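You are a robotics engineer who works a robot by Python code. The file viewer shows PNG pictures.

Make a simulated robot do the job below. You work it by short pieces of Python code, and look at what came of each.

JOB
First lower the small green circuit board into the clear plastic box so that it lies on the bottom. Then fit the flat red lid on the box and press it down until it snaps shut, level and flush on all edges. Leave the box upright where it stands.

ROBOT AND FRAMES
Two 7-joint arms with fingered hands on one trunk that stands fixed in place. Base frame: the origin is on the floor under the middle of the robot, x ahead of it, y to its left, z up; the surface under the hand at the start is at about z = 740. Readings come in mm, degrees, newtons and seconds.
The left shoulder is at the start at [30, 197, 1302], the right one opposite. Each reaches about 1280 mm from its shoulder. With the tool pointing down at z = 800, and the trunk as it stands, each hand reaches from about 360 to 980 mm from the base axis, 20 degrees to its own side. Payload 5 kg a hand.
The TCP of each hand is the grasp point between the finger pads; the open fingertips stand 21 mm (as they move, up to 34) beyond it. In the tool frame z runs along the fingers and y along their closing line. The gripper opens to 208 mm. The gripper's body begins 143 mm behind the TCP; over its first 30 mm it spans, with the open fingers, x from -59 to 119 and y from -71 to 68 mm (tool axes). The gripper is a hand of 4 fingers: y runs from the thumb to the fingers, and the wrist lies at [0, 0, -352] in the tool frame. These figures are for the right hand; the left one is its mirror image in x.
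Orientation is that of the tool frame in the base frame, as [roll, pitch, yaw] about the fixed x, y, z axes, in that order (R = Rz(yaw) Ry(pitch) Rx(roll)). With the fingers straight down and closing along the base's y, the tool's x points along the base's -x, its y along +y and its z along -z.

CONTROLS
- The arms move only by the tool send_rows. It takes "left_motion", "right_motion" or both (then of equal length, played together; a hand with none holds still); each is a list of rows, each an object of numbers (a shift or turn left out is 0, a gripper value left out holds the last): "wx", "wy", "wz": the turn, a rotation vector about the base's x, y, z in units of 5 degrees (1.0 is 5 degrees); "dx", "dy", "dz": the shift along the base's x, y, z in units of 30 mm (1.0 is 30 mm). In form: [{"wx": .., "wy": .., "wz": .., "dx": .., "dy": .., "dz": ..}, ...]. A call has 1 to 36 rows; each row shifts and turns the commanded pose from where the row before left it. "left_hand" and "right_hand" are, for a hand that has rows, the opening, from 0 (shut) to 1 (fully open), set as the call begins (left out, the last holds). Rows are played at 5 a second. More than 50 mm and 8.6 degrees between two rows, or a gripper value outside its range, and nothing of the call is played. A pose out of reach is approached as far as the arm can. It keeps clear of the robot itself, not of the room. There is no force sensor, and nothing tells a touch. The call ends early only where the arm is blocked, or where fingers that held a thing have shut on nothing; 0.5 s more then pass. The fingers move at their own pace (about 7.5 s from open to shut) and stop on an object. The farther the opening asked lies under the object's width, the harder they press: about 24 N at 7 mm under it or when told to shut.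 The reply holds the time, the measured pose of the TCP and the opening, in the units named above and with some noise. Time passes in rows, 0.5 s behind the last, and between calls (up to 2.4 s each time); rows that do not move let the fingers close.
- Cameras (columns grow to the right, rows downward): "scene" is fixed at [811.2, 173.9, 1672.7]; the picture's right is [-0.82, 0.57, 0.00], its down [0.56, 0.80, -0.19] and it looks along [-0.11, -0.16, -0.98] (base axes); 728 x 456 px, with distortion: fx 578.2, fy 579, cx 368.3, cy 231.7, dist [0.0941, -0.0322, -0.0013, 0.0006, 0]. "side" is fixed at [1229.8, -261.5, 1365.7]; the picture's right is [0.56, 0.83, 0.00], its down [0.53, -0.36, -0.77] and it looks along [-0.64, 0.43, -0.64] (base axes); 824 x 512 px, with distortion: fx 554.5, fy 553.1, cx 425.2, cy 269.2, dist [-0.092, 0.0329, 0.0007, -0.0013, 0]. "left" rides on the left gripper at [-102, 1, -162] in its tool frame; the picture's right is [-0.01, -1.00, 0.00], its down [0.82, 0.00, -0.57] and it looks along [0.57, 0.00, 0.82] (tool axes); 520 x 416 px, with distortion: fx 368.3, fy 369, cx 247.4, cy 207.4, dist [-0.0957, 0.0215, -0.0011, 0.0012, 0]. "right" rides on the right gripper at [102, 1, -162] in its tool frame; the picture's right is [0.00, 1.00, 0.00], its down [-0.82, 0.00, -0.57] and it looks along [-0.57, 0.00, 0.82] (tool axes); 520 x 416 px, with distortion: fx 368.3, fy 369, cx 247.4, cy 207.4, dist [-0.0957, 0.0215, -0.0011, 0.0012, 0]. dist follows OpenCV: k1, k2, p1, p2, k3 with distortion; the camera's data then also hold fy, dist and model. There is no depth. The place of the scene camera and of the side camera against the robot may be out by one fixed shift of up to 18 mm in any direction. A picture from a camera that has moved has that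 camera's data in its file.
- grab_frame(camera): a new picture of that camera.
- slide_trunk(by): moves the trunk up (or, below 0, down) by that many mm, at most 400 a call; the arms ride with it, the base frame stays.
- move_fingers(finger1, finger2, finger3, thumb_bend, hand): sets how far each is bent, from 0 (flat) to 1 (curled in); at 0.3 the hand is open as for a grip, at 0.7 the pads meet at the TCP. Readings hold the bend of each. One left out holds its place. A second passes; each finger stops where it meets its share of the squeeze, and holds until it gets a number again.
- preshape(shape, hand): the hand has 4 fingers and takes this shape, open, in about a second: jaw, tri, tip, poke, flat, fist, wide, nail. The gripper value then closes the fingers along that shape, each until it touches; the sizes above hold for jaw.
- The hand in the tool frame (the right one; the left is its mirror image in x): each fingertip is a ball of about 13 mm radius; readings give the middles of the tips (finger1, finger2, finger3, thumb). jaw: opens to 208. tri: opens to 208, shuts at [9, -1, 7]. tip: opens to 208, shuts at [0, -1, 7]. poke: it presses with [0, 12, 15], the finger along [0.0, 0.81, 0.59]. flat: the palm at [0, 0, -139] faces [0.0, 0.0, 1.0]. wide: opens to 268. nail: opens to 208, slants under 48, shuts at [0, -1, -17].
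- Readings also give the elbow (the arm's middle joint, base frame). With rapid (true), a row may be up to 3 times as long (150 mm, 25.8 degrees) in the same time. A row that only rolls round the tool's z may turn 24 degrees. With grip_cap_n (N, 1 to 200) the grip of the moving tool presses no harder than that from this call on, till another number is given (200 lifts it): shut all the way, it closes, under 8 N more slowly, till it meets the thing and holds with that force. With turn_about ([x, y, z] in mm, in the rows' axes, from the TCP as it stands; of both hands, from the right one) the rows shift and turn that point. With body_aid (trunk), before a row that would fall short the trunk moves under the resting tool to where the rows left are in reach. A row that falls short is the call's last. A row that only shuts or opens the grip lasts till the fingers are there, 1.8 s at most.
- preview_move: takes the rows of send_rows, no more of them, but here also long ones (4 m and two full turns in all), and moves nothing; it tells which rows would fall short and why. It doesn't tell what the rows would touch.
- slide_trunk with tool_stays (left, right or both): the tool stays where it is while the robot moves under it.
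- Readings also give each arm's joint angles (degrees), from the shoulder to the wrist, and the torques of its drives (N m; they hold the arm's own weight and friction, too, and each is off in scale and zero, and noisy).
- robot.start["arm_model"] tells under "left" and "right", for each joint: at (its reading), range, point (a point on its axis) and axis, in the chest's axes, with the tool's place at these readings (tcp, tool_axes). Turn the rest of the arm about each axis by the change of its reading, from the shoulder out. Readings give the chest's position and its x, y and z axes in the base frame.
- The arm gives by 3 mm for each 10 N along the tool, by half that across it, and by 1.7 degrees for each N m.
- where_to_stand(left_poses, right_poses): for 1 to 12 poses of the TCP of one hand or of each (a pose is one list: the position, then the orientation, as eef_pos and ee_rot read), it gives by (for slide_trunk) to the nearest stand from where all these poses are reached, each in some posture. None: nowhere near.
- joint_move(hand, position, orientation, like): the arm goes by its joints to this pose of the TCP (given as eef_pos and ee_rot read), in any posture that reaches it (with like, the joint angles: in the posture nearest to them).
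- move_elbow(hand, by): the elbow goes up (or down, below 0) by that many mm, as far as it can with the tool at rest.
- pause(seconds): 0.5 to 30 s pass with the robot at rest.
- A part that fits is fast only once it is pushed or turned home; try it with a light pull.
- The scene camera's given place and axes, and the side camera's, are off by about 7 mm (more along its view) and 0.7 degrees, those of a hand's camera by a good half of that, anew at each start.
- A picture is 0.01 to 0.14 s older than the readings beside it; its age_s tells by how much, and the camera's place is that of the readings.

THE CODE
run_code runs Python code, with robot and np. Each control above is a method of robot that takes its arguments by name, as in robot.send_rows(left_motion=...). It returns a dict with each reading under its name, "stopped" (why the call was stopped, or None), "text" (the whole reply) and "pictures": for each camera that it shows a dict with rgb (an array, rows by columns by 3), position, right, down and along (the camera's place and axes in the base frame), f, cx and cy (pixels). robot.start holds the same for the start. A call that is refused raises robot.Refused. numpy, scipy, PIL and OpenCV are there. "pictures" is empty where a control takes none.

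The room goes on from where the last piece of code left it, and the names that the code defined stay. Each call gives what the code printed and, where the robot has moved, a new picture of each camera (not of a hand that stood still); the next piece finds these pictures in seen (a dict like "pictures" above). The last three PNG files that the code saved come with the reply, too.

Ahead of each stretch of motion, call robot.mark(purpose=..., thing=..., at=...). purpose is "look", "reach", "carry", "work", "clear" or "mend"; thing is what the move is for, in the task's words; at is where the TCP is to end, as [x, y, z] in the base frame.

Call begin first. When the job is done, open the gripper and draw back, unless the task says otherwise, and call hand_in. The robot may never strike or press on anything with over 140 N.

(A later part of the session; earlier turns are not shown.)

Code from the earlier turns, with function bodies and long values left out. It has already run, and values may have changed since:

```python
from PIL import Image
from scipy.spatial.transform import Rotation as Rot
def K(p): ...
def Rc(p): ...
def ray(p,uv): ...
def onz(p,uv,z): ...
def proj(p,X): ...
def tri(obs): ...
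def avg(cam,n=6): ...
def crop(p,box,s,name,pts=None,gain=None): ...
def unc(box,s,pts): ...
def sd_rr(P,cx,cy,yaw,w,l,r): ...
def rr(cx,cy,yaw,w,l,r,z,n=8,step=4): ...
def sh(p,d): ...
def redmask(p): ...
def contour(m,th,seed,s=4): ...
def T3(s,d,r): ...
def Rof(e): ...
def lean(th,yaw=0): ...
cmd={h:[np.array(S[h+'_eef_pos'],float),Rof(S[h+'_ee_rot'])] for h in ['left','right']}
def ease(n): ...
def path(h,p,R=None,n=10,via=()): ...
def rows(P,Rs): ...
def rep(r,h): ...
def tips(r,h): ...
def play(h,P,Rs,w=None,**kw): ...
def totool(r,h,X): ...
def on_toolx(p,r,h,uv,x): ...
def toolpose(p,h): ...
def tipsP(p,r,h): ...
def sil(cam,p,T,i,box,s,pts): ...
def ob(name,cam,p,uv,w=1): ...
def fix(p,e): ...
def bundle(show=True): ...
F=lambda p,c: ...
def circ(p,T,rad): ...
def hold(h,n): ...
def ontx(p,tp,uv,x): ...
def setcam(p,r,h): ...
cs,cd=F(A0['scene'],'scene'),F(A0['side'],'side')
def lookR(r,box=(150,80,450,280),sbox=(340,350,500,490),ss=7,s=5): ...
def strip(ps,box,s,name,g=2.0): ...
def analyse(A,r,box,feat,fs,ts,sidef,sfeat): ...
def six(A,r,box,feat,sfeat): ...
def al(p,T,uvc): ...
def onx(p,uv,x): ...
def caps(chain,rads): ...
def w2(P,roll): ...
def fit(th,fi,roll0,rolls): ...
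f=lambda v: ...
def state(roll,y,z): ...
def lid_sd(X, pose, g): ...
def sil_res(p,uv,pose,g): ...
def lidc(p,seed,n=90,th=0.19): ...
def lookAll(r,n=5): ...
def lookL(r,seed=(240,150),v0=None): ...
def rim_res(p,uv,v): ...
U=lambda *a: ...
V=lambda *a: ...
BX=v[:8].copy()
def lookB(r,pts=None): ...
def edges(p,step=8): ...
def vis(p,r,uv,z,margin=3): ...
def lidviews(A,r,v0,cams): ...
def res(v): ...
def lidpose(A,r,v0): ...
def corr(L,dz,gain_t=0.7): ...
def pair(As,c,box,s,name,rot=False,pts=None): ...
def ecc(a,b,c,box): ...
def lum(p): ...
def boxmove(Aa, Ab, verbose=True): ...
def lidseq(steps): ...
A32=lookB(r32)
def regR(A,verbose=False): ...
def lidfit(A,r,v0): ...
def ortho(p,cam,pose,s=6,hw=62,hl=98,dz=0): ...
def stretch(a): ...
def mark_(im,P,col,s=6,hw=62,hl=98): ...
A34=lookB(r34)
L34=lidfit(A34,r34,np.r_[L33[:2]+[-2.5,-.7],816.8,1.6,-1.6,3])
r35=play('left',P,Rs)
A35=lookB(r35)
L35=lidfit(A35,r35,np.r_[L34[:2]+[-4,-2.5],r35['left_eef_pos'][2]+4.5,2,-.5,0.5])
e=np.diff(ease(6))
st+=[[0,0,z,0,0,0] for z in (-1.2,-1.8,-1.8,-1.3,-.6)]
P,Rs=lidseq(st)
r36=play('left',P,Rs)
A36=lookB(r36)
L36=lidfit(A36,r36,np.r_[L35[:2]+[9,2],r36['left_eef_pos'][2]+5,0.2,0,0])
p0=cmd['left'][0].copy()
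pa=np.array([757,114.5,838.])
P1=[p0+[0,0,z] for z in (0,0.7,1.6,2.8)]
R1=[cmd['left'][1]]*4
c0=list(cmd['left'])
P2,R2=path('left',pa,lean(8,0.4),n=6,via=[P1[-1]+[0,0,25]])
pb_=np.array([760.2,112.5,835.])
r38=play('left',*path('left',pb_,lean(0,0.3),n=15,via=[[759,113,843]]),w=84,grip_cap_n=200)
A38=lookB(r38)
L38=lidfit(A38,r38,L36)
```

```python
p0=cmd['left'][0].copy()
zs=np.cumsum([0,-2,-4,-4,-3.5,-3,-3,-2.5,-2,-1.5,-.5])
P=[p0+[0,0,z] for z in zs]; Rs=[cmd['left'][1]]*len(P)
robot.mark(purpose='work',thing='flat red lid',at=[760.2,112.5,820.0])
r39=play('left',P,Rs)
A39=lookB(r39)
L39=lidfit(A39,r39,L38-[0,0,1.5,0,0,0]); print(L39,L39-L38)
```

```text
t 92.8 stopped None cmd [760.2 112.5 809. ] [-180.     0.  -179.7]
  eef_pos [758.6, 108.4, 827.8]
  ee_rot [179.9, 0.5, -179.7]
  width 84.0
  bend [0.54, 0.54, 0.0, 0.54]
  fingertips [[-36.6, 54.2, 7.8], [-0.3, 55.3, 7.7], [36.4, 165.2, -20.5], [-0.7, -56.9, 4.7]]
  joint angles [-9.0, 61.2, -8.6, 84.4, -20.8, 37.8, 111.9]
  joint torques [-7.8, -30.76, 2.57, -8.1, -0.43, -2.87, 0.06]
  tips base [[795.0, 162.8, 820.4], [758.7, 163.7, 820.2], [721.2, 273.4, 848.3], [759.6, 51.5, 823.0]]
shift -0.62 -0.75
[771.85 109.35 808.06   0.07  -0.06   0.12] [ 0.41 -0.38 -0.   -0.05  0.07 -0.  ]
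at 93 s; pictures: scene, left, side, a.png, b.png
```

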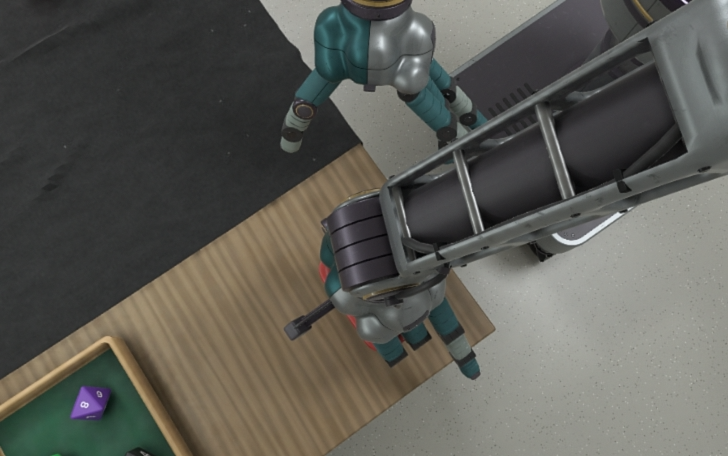

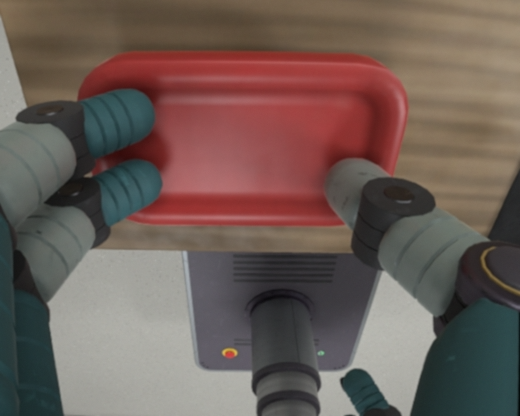

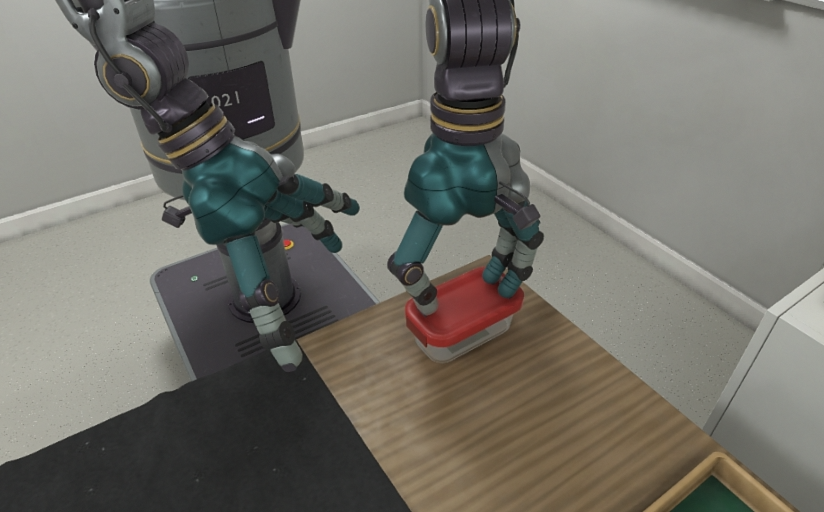

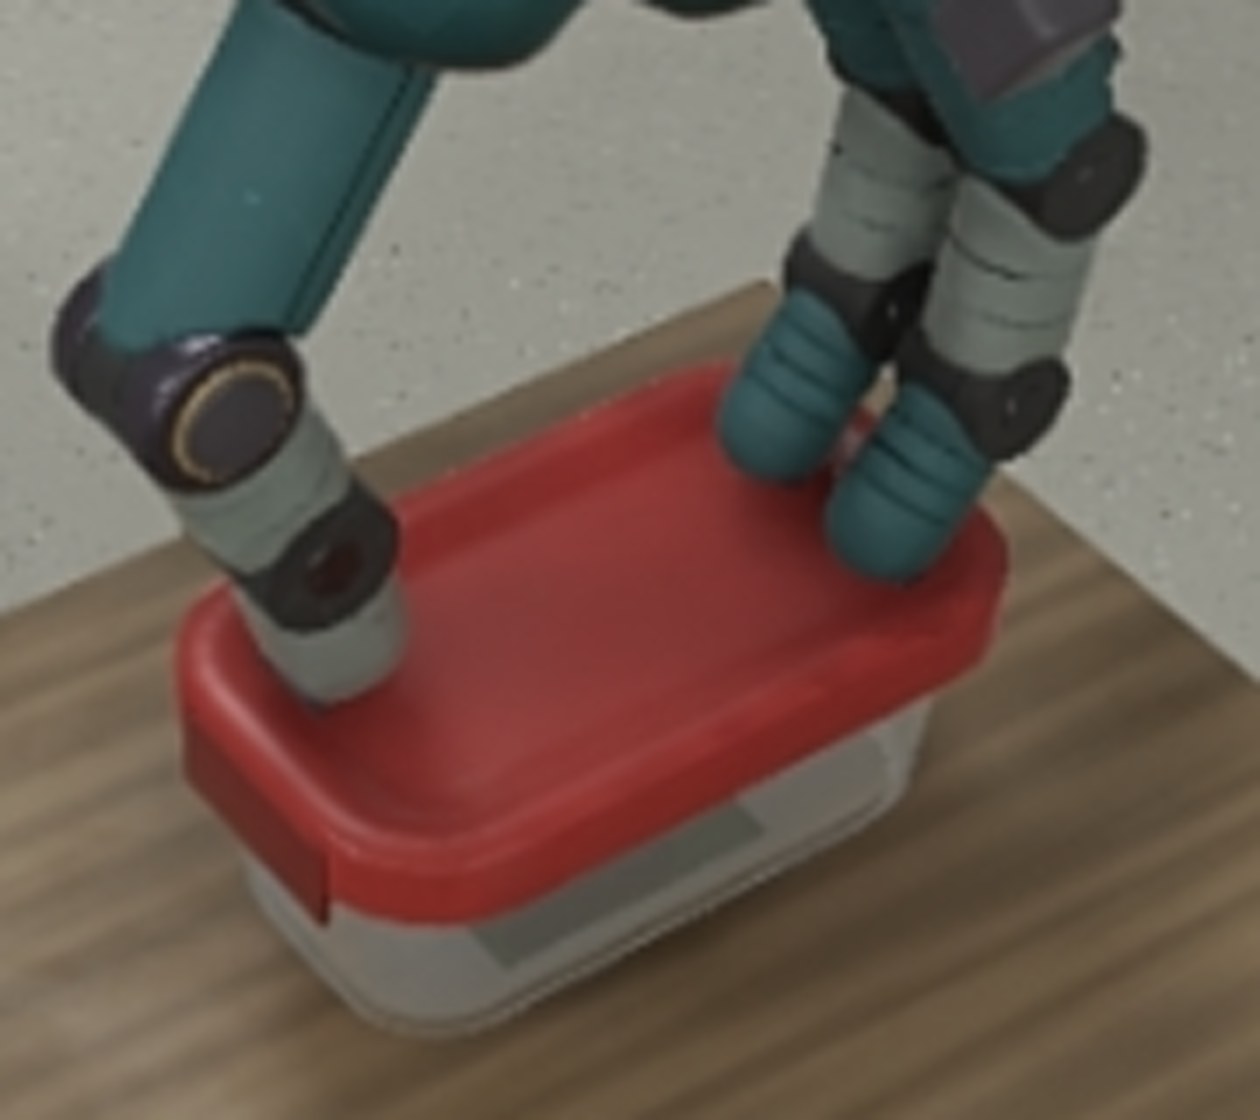

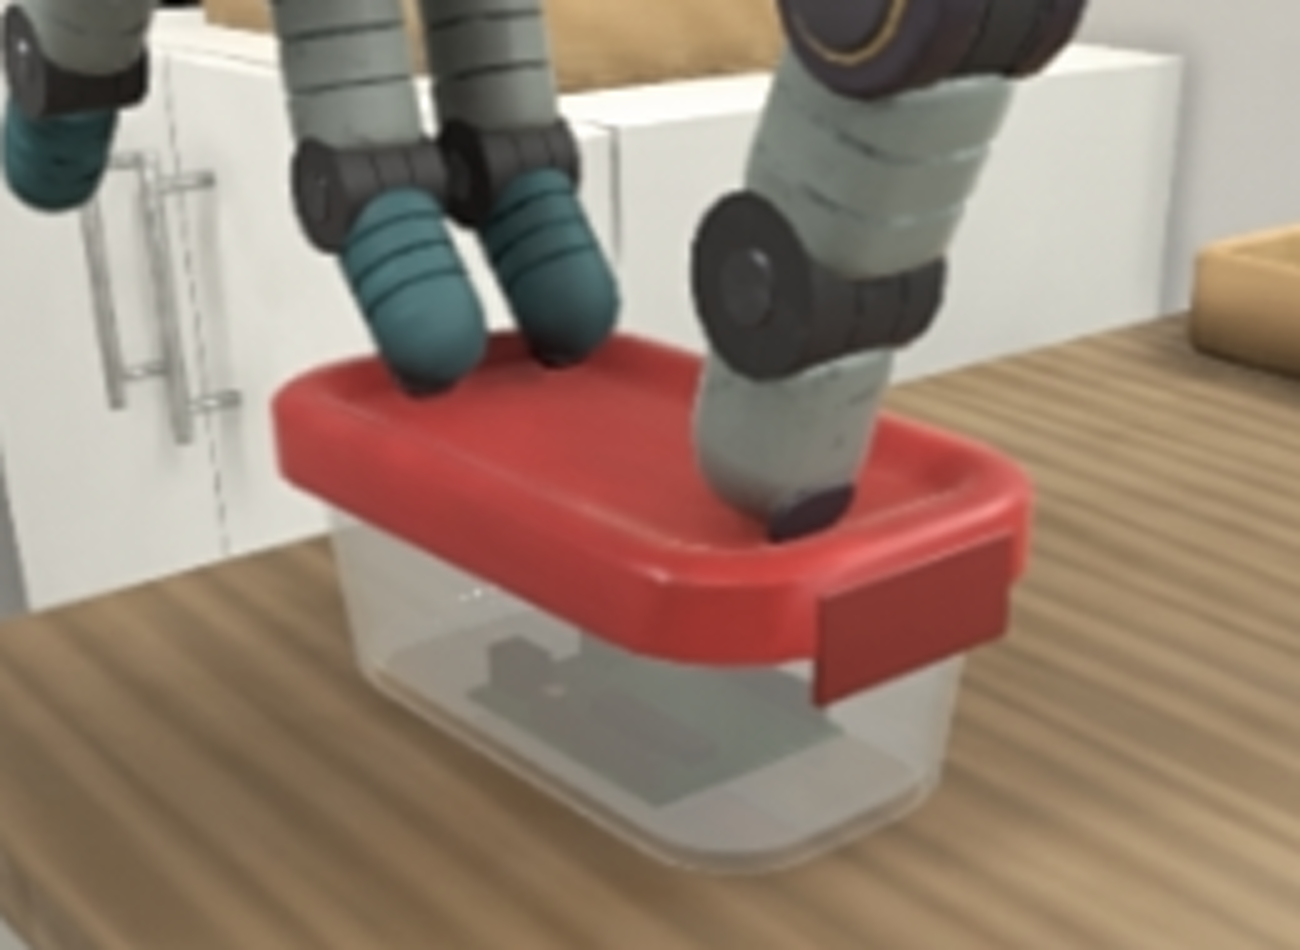

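```python
for n,b in [('flap',(403,318,445,350)),('front edge',(445,322,485,348)),('far corner',(505,297,528,316)),('box bottom',(425,350,460,367))]: print(n,ecc(A38,A39,'side',b))
def jac(r,h='left'):
    am=robot.start['arm_model'][h]; q=np.array(r[h+'_joint angles'])-am['at']
    pts=np.array(am['point']+[am['tcp']],float); ax=np.array(am['axis'],float)
    for i in range(7):
        Rq=Rot.from_rotvec(np.radians(q[i])*ax[i]/np.linalg.norm(ax[i])); pts[i+1:]=Rq.apply(pts[i+1:]-pts[i])+pts[i]
        if i<6: ax[i+1:]=Rq.apply(ax[i+1:])
    return np.c_[np.cross(ax,(pts[7]-pts[:7])/1000),ax],pts[7]
J,t=jac(r39); print(J.round(3),t+np.array(r39['chest position']))
dt=np.array(r39['left_joint torques'])-np.array(r38['left_joint torques']); print(dt)
sig=np.array([1.5,1.5,1.2,1.2,.3,.3,.2]); pri=np.array([15,15,200,1.5,1.5,.5])
W=np.linalg.lstsq(np.vstack([-J/sig[:,None],np.diag(1/pri)]),np.r_[dt/sig,np.zeros(6)],rcond=None)[0]; print('wrench on hand',W)
print(r38['chest position'],r39['chest position'],r38['chest axes'],r39['chest axes'])
q=regR(A38)
Rm=Rot.from_euler('xyz',[L38[4],L38[5],L38[3]],degrees=True)
ims=[stretch(ortho(A38[c],cam,L38,s=5,dz=-5)) for c,cam in (('side',cd),('right',q),('left',A38['left']))]
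for im in ims: mark_(im,rr(0,0,0,66,137,14,0,step=8),(0,255,255),s=5)
Image.fromarray(np.vstack(ims)).save('a.png')
```

```text
flap (0.971, array([-0.06,  0.11], dtype=float32))
front edge (0.876, array([0.42, 0.05], dtype=float32))
far corner (0.971, array([0.01, 0.14], dtype=float32))
box bottom (0.959, array([0.11, 0.21], dtype=float32))
[[-0.08  0.68 -0.25 -0.    0.34  0.94]
 [-0.46 -0.17 -0.69  0.16  0.93 -0.34]
 [-0.03 -0.77  0.1  -0.86 -0.04 -0.5 ]
 [-0.68 -0.01 -0.29  0.08  0.97 -0.21]
 [-0.08 -0.2  -0.   -0.58  0.22  0.78]
 [-0.33  0.13 -0.    0.37  0.93  0.01]
 [ 0.   -0.    0.   -0.01 -0.    1.  ]] [756.29 106.57 835.14]
[ 9.12 28.81 -4.83  6.    0.06 -2.55 -0.1 ]
wrench on hand [-11.17   1.42  45.98   0.3   -1.26   0.03]
[5.8, 0.5, 1299.9] [2.6, -1.4, 1301.6] [[1.0, 0.0, -0.0047], [0.0, 1.0, 0.0002], [0.0047, -0.0002, 1.0]] [[1.0, 0.0001, -0.0018], [-0.0001, 1.0, 0.0004], [0.0018, -0.0004, 1.0]]
at 93 s; pictures: a.png
```

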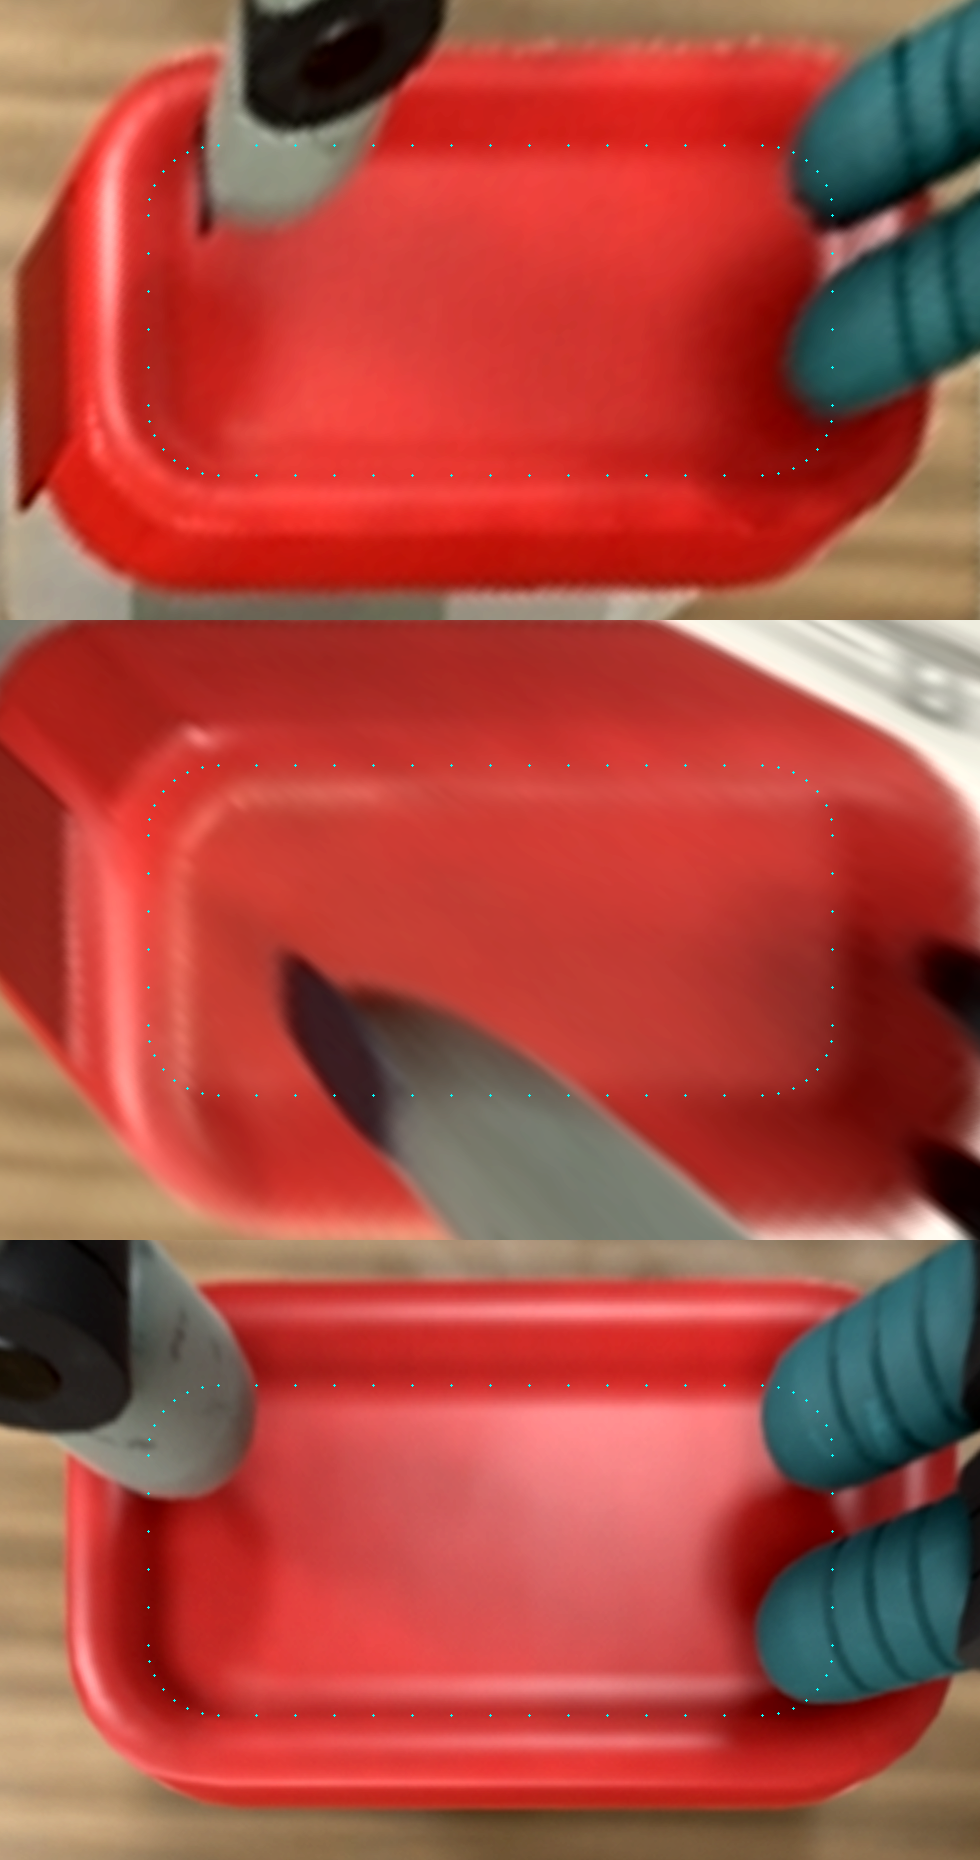

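```python
robot.mark(purpose='work',thing='flat red lid',at=[760.2,112.5,825.0])
r40=play('left',*path('left',cmd['left'][0]+[0,0.5,-11],n=6))
A40=lookB(r40)
L40=lidfit(A40,r40,L38-[0,0,1.5,0,0,0]); print(L40,L40-L38)
for n,b in [('flap',(403,318,445,350)),('far corner',(505,297,528,316)),('box bottom',(425,350,460,367))]: print(n,ecc(A38,A40,'side',b))
def wrench(r,r0):
    J,t=jac(r); dt=np.array(r['left_joint torques'])-np.array(r0['left_joint torques'])
    return np.linalg.lstsq(np.vstack([-J/sig[:,None],np.diag(1/pri)]),np.r_[dt/sig,np.zeros(6)],rcond=None)[0]
print(wrench(r40,r38))
```

```text
t 94.3 stopped None cmd [760.2 113.  798. ] [-180.     0.  -179.7]
  eef_pos [759.1, 108.2, 827.9]
  ee_rot [179.9, 0.5, -179.7]
  width 83.7
  bend [0.54, 0.54, 0.0, 0.54]
  fingertips [[-36.6, 54.2, 7.8], [-0.3, 55.3, 7.7], [36.4, 165.2, -20.5], [0.9, -57.1, 6.3]]
  joint angles [-8.9, 61.5, -8.6, 83.8, -20.6, 38.1, 111.6]
  joint torques [-2.27, -15.73, 2.67, -4.88, -0.41, -4.14, -0.07]
  tips base [[795.5, 162.6, 820.5], [759.2, 163.5, 820.3], [721.7, 273.2, 848.4], [758.6, 51.1, 821.5]]
shift -0.75 -1.12
[772.29 108.51 807.84  -0.35  -0.33   0.27] [ 0.85 -1.23 -0.22 -0.47 -0.2   0.15]
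flap (0.885, array([0.06, 0.41], dtype=float32))
far corner (0.916, array([0.25, 0.12], dtype=float32))
box bottom (0.942, array([0.09, 0.29], dtype=float32))
[-16.81   3.26  69.33   0.37  -2.02   0.16]
at 94 s; pictures: scene, side, a.png, b.png
```

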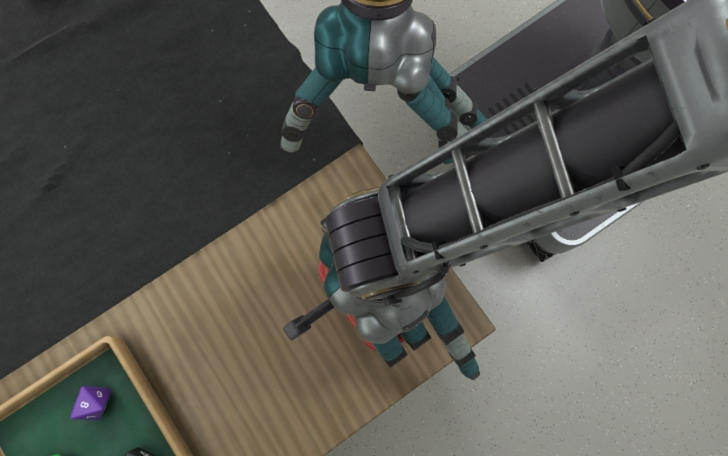

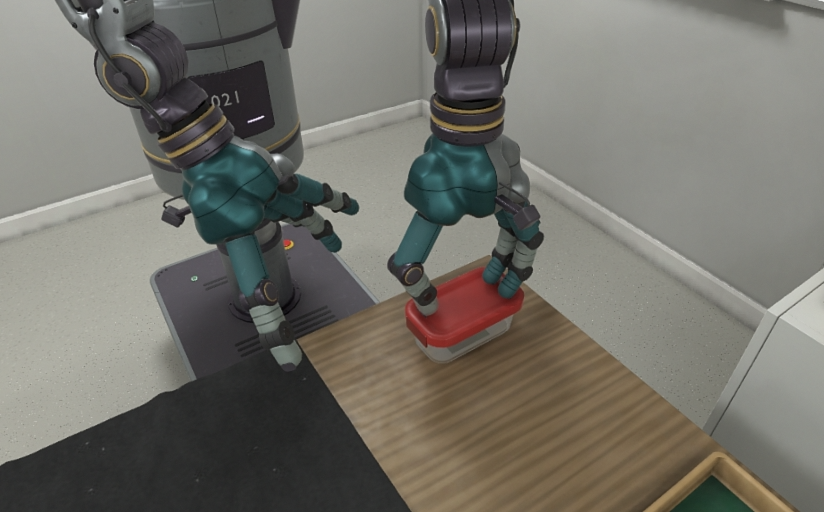

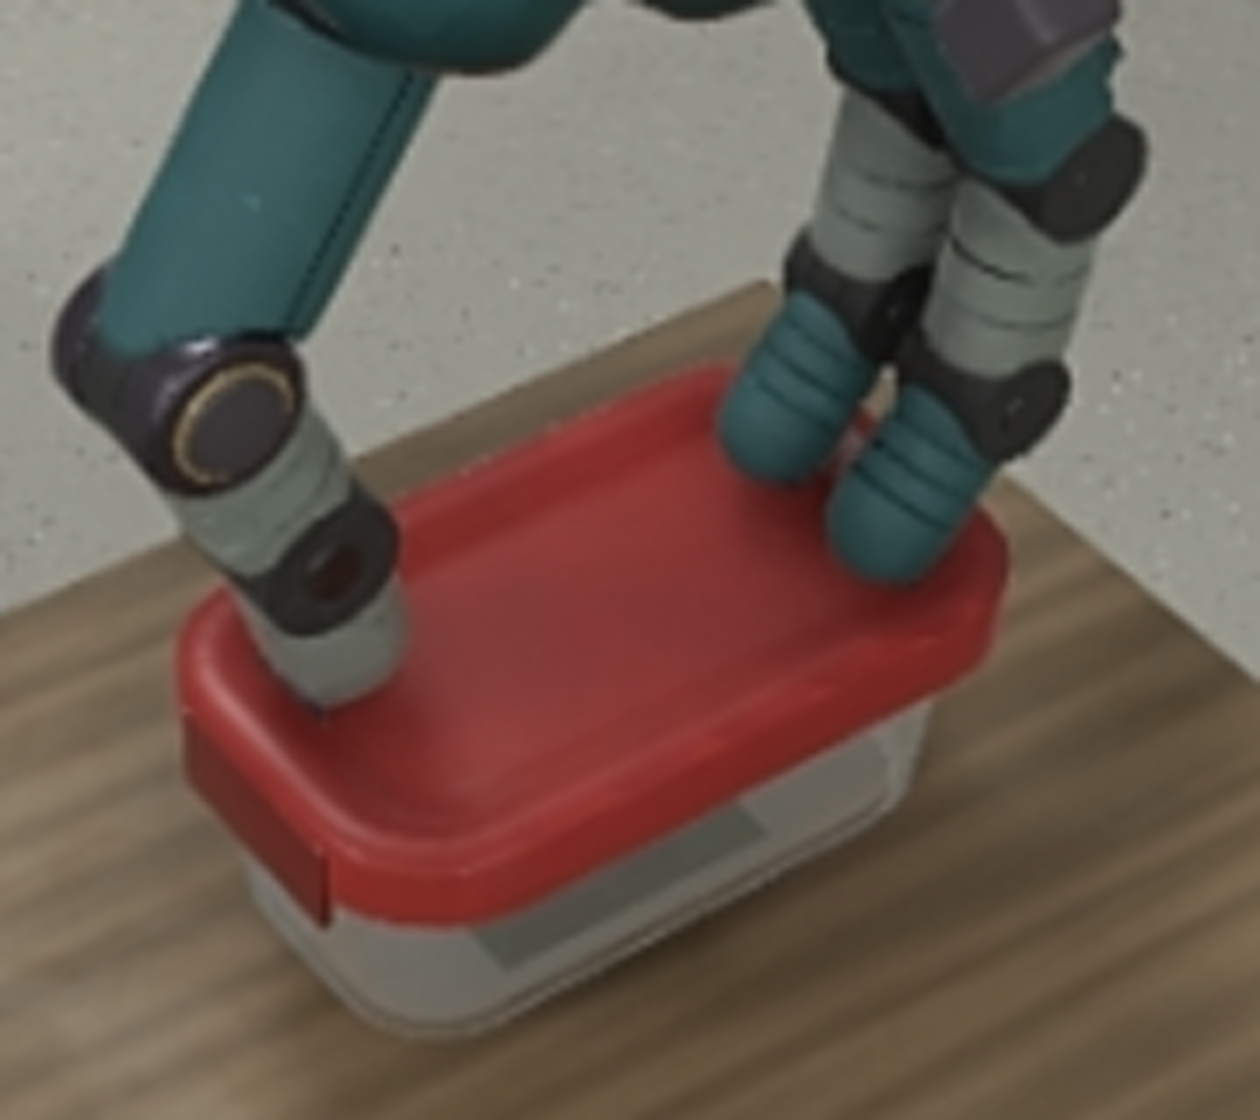

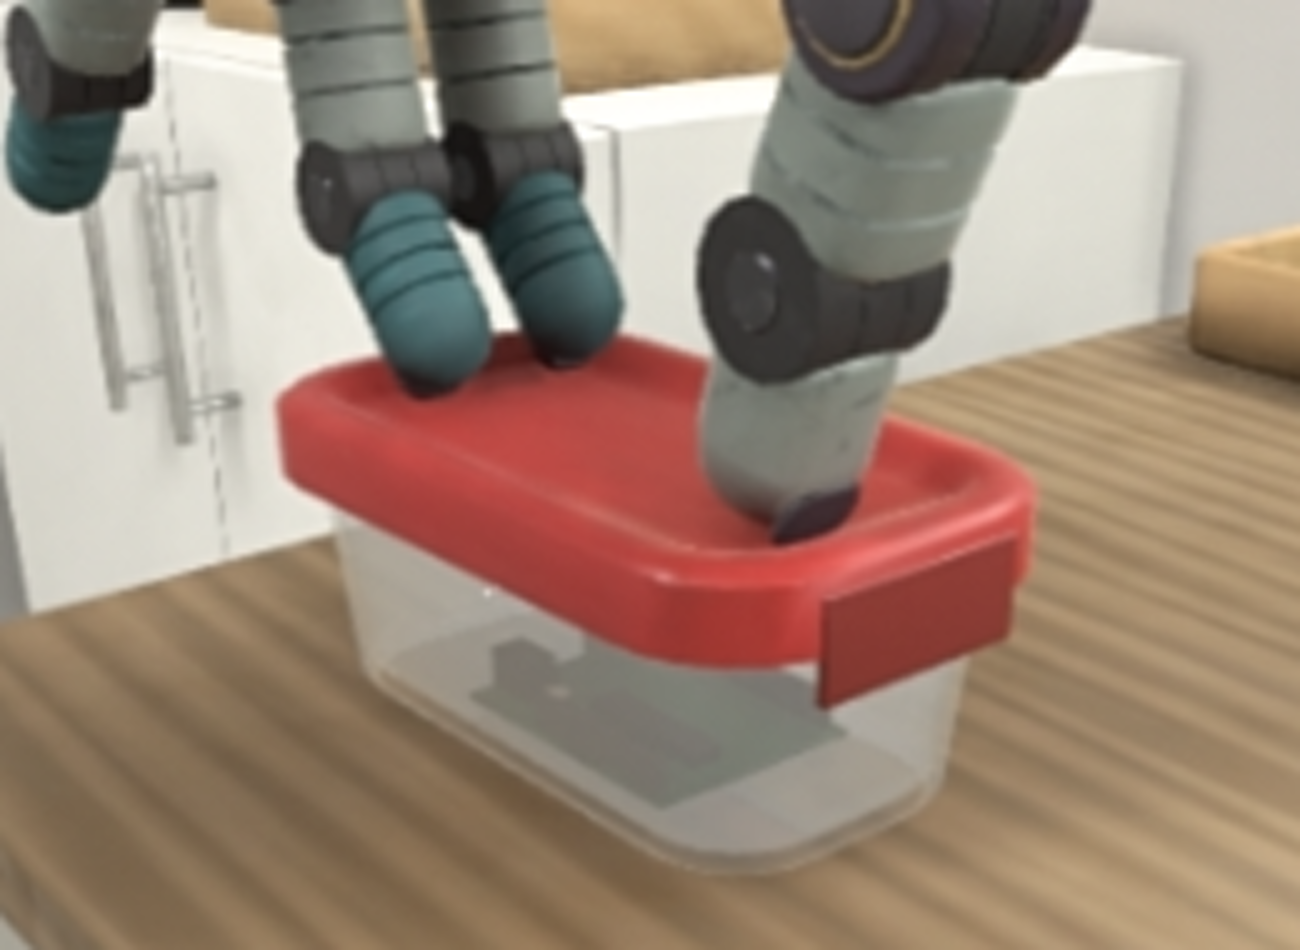

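```python
robot.mark(purpose='clear',thing='flat red lid',at=[760.2,113.0,835.0])
r41=play('left',*path('left',[760.2,113,835],n=6))
pg=np.array([757.7,113.5,803.5])
robot.mark(purpose='reach',thing='flat red lid',at=[float(x) for x in pg])
P1,R1=path('left',[757.7,113.5,835],n=16,via=[[759,113.2,839]])
c0=list(cmd['left']); cmd['left']=[P1[-1],R1[-1]]; P2,R2=path('left',pg,n=7); cmd['left']=c0
P=P1+[P1[-1]]+P2[1:]; Rs=R1+[R1[-1]]+R2[1:]
print(np.array(P)[14:,2])
r42=play('left',P,Rs,w=188)
A42=lookB(r42)
L42=lidfit(A42,r42,L38); print(L42,L42-L38)
```

```text
t 96.0 stopped None cmd [760.2 113.  835. ] [-180.     0.  -179.7]
  eef_pos [758.1, 111.0, 837.3]
  ee_rot [-179.8, 0.0, -179.5]
  width 84.3
  bend [0.54, 0.54, 0.0, 0.54]
  fingertips [[-37.4, 56.5, 8.3], [0.0, 54.6, 8.4], [36.4, 165.2, -20.5], [-0.8, -57.8, 5.1]]
  joint angles [-9.1, 59.8, -8.8, 85.4, -20.1, 38.2, 111.1]
  joint torques [-14.65, -58.52, 6.12, -14.25, -0.26, -0.08, 0.09]
  tips base [[795.0, 167.8, 828.8], [757.6, 165.6, 828.7], [720.3, 275.9, 857.2], [759.4, 53.2, 832.4]]
[835.33 835.09 835.   835.   833.26 828.76 822.6  815.9  809.74 805.24 803.5 ]
t 102.6 stopped None cmd [757.7 113.5 803.5] [-180.     0.  -179.7]
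  eef_pos [757.2, 111.1, 806.0]
  ee_rot [-179.8, -0.1, -179.5]
  width 189.2
  bend [0.34, 0.34, 0.0, 0.34]
  fingertips [[-37.3, 107.3, 9.1], [-0.5, 106.7, 8.1], [36.4, 165.2, -20.5], [0.2, -109.6, 5.9]]
  joint angles [-8.0, 62.4, -8.3, 84.4, -21.3, 36.5, 111.9]
  joint torques [-14.58, -61.02, 7.1, -13.6, -0.29, -0.2, -0.12]
  tips base [[793.5, 218.7, 796.5], [756.8, 217.8, 797.5], [719.4, 276.0, 826.0], [757.9, 1.5, 800.5]]
shift -0.34 -0.34
[772.72 110.11 808.15   0.44  -0.12   0.19] [1.28 0.37 0.09 0.32 0.   0.06]
at 103 s; pictures: scene, left, side, a.png, b.png
```

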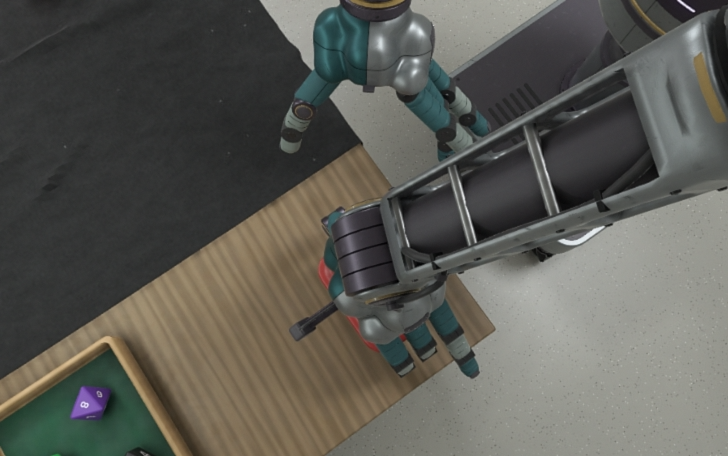

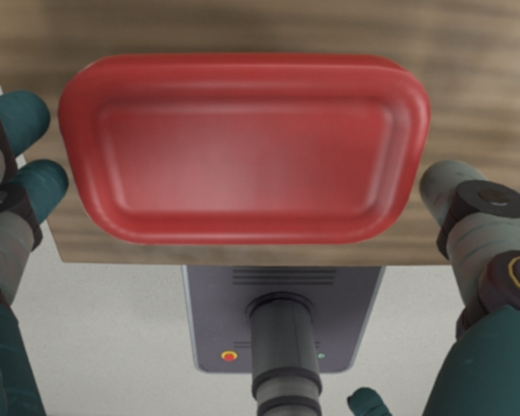

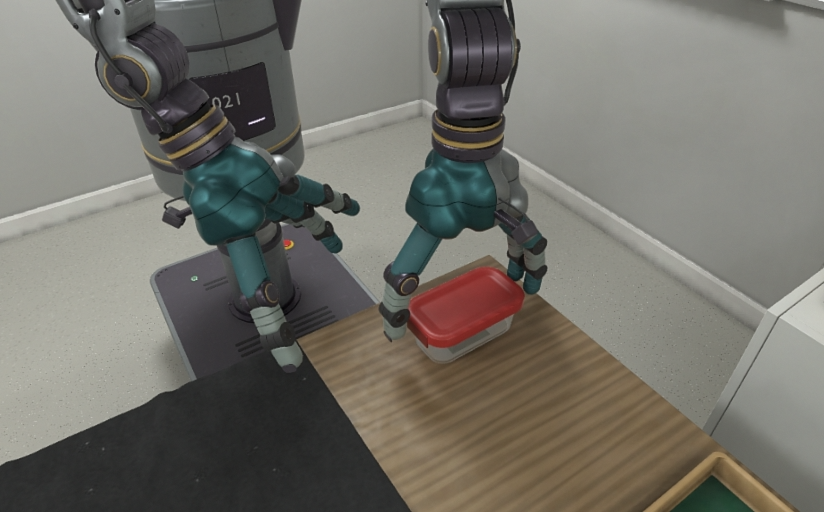

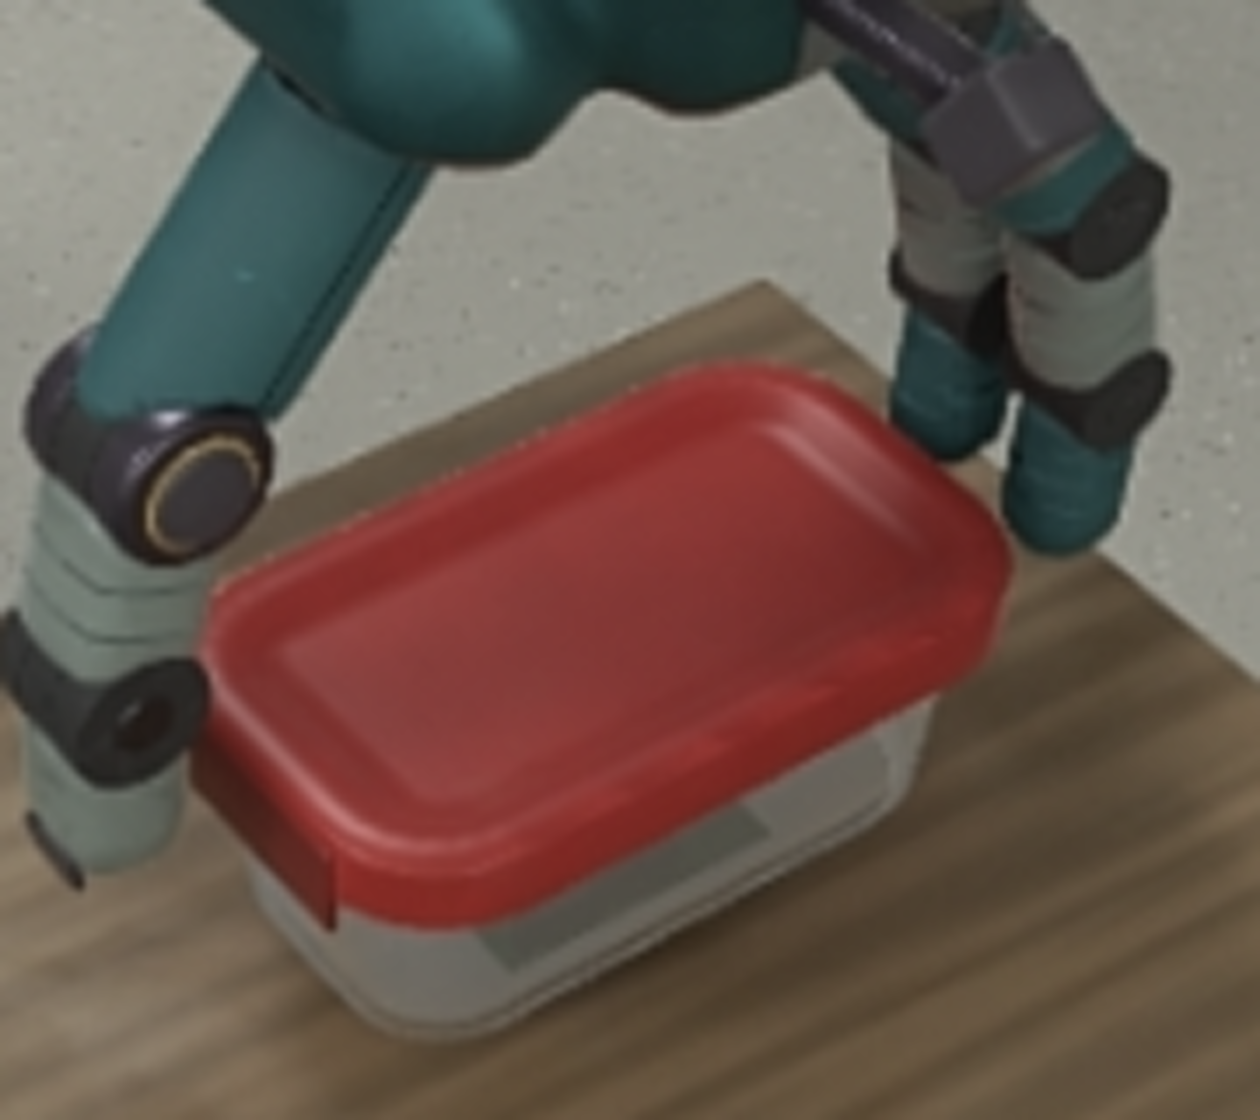

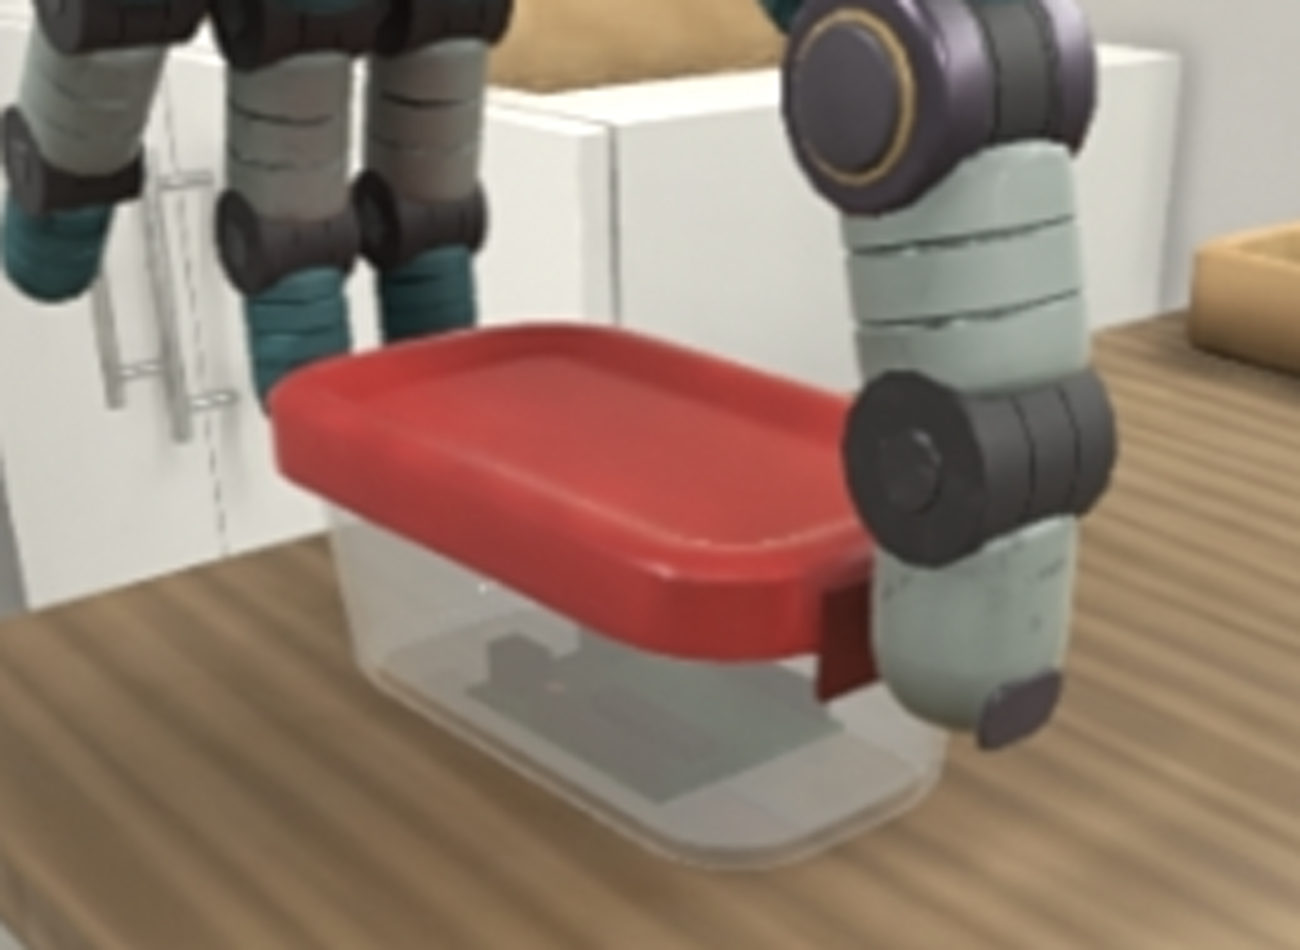

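```python
pc=np.array([758.2,115.0,803.5])
robot.mark(purpose='work',thing='flat red lid',at=[758.2,115.0,808.5])
P1,R1=path('left',pc,n=7)
c0=list(cmd['left']); cmd['left']=[P1[-1],R1[-1]]; P2,R2=path('left',pc+[0,0,5],n=4); cmd['left']=c0
r43=play('left',P1+[P1[-1]]+P2[1:],R1+[R1[-1]]+R2[1:],w=150,grip_cap_n=10)
A43=lookB(r43)
L43=lidfit(A43,r43,L42+[0,0,4.5,0,0,0]); print(L43,L43-L42)
pair([A42,A43],'right',(170,190,350,320),6,'a.png',True)
pair([A42,A43],'side',(400,255,535,370),7,'b.png')
```

```text
t 106.0 stopped None cmd [758.2 115.  808.5] [-180.     0.  -179.7]
  eef_pos [757.2, 112.2, 810.2]
  ee_rot [-179.8, 0.0, -179.5]
  width 169.0
  bend [0.39, 0.39, 0.26, 0.36]
  fingertips [[-37.5, 93.0, 8.9], [0.5, 92.3, 8.4], [36.8, 124.6, 5.9], [-0.6, -101.4, 6.2]]
  joint angles [-8.1, 61.9, -8.3, 84.7, -21.2, 36.7, 111.8]
  joint torques [-15.34, -60.34, 5.56, -15.16, -0.21, -0.07, 0.15]
  tips base [[793.9, 205.5, 801.0], [755.9, 204.5, 801.5], [719.3, 236.5, 803.9], [758.7, 10.8, 804.4]]
shift -0.31 -0.33
[772.72 108.91 813.57  -0.03  -0.45  -0.45] [ 0.   -1.2   5.42 -0.47 -0.32 -0.64]
at 106 s; pictures: scene, left, side, a.png, b.png
```

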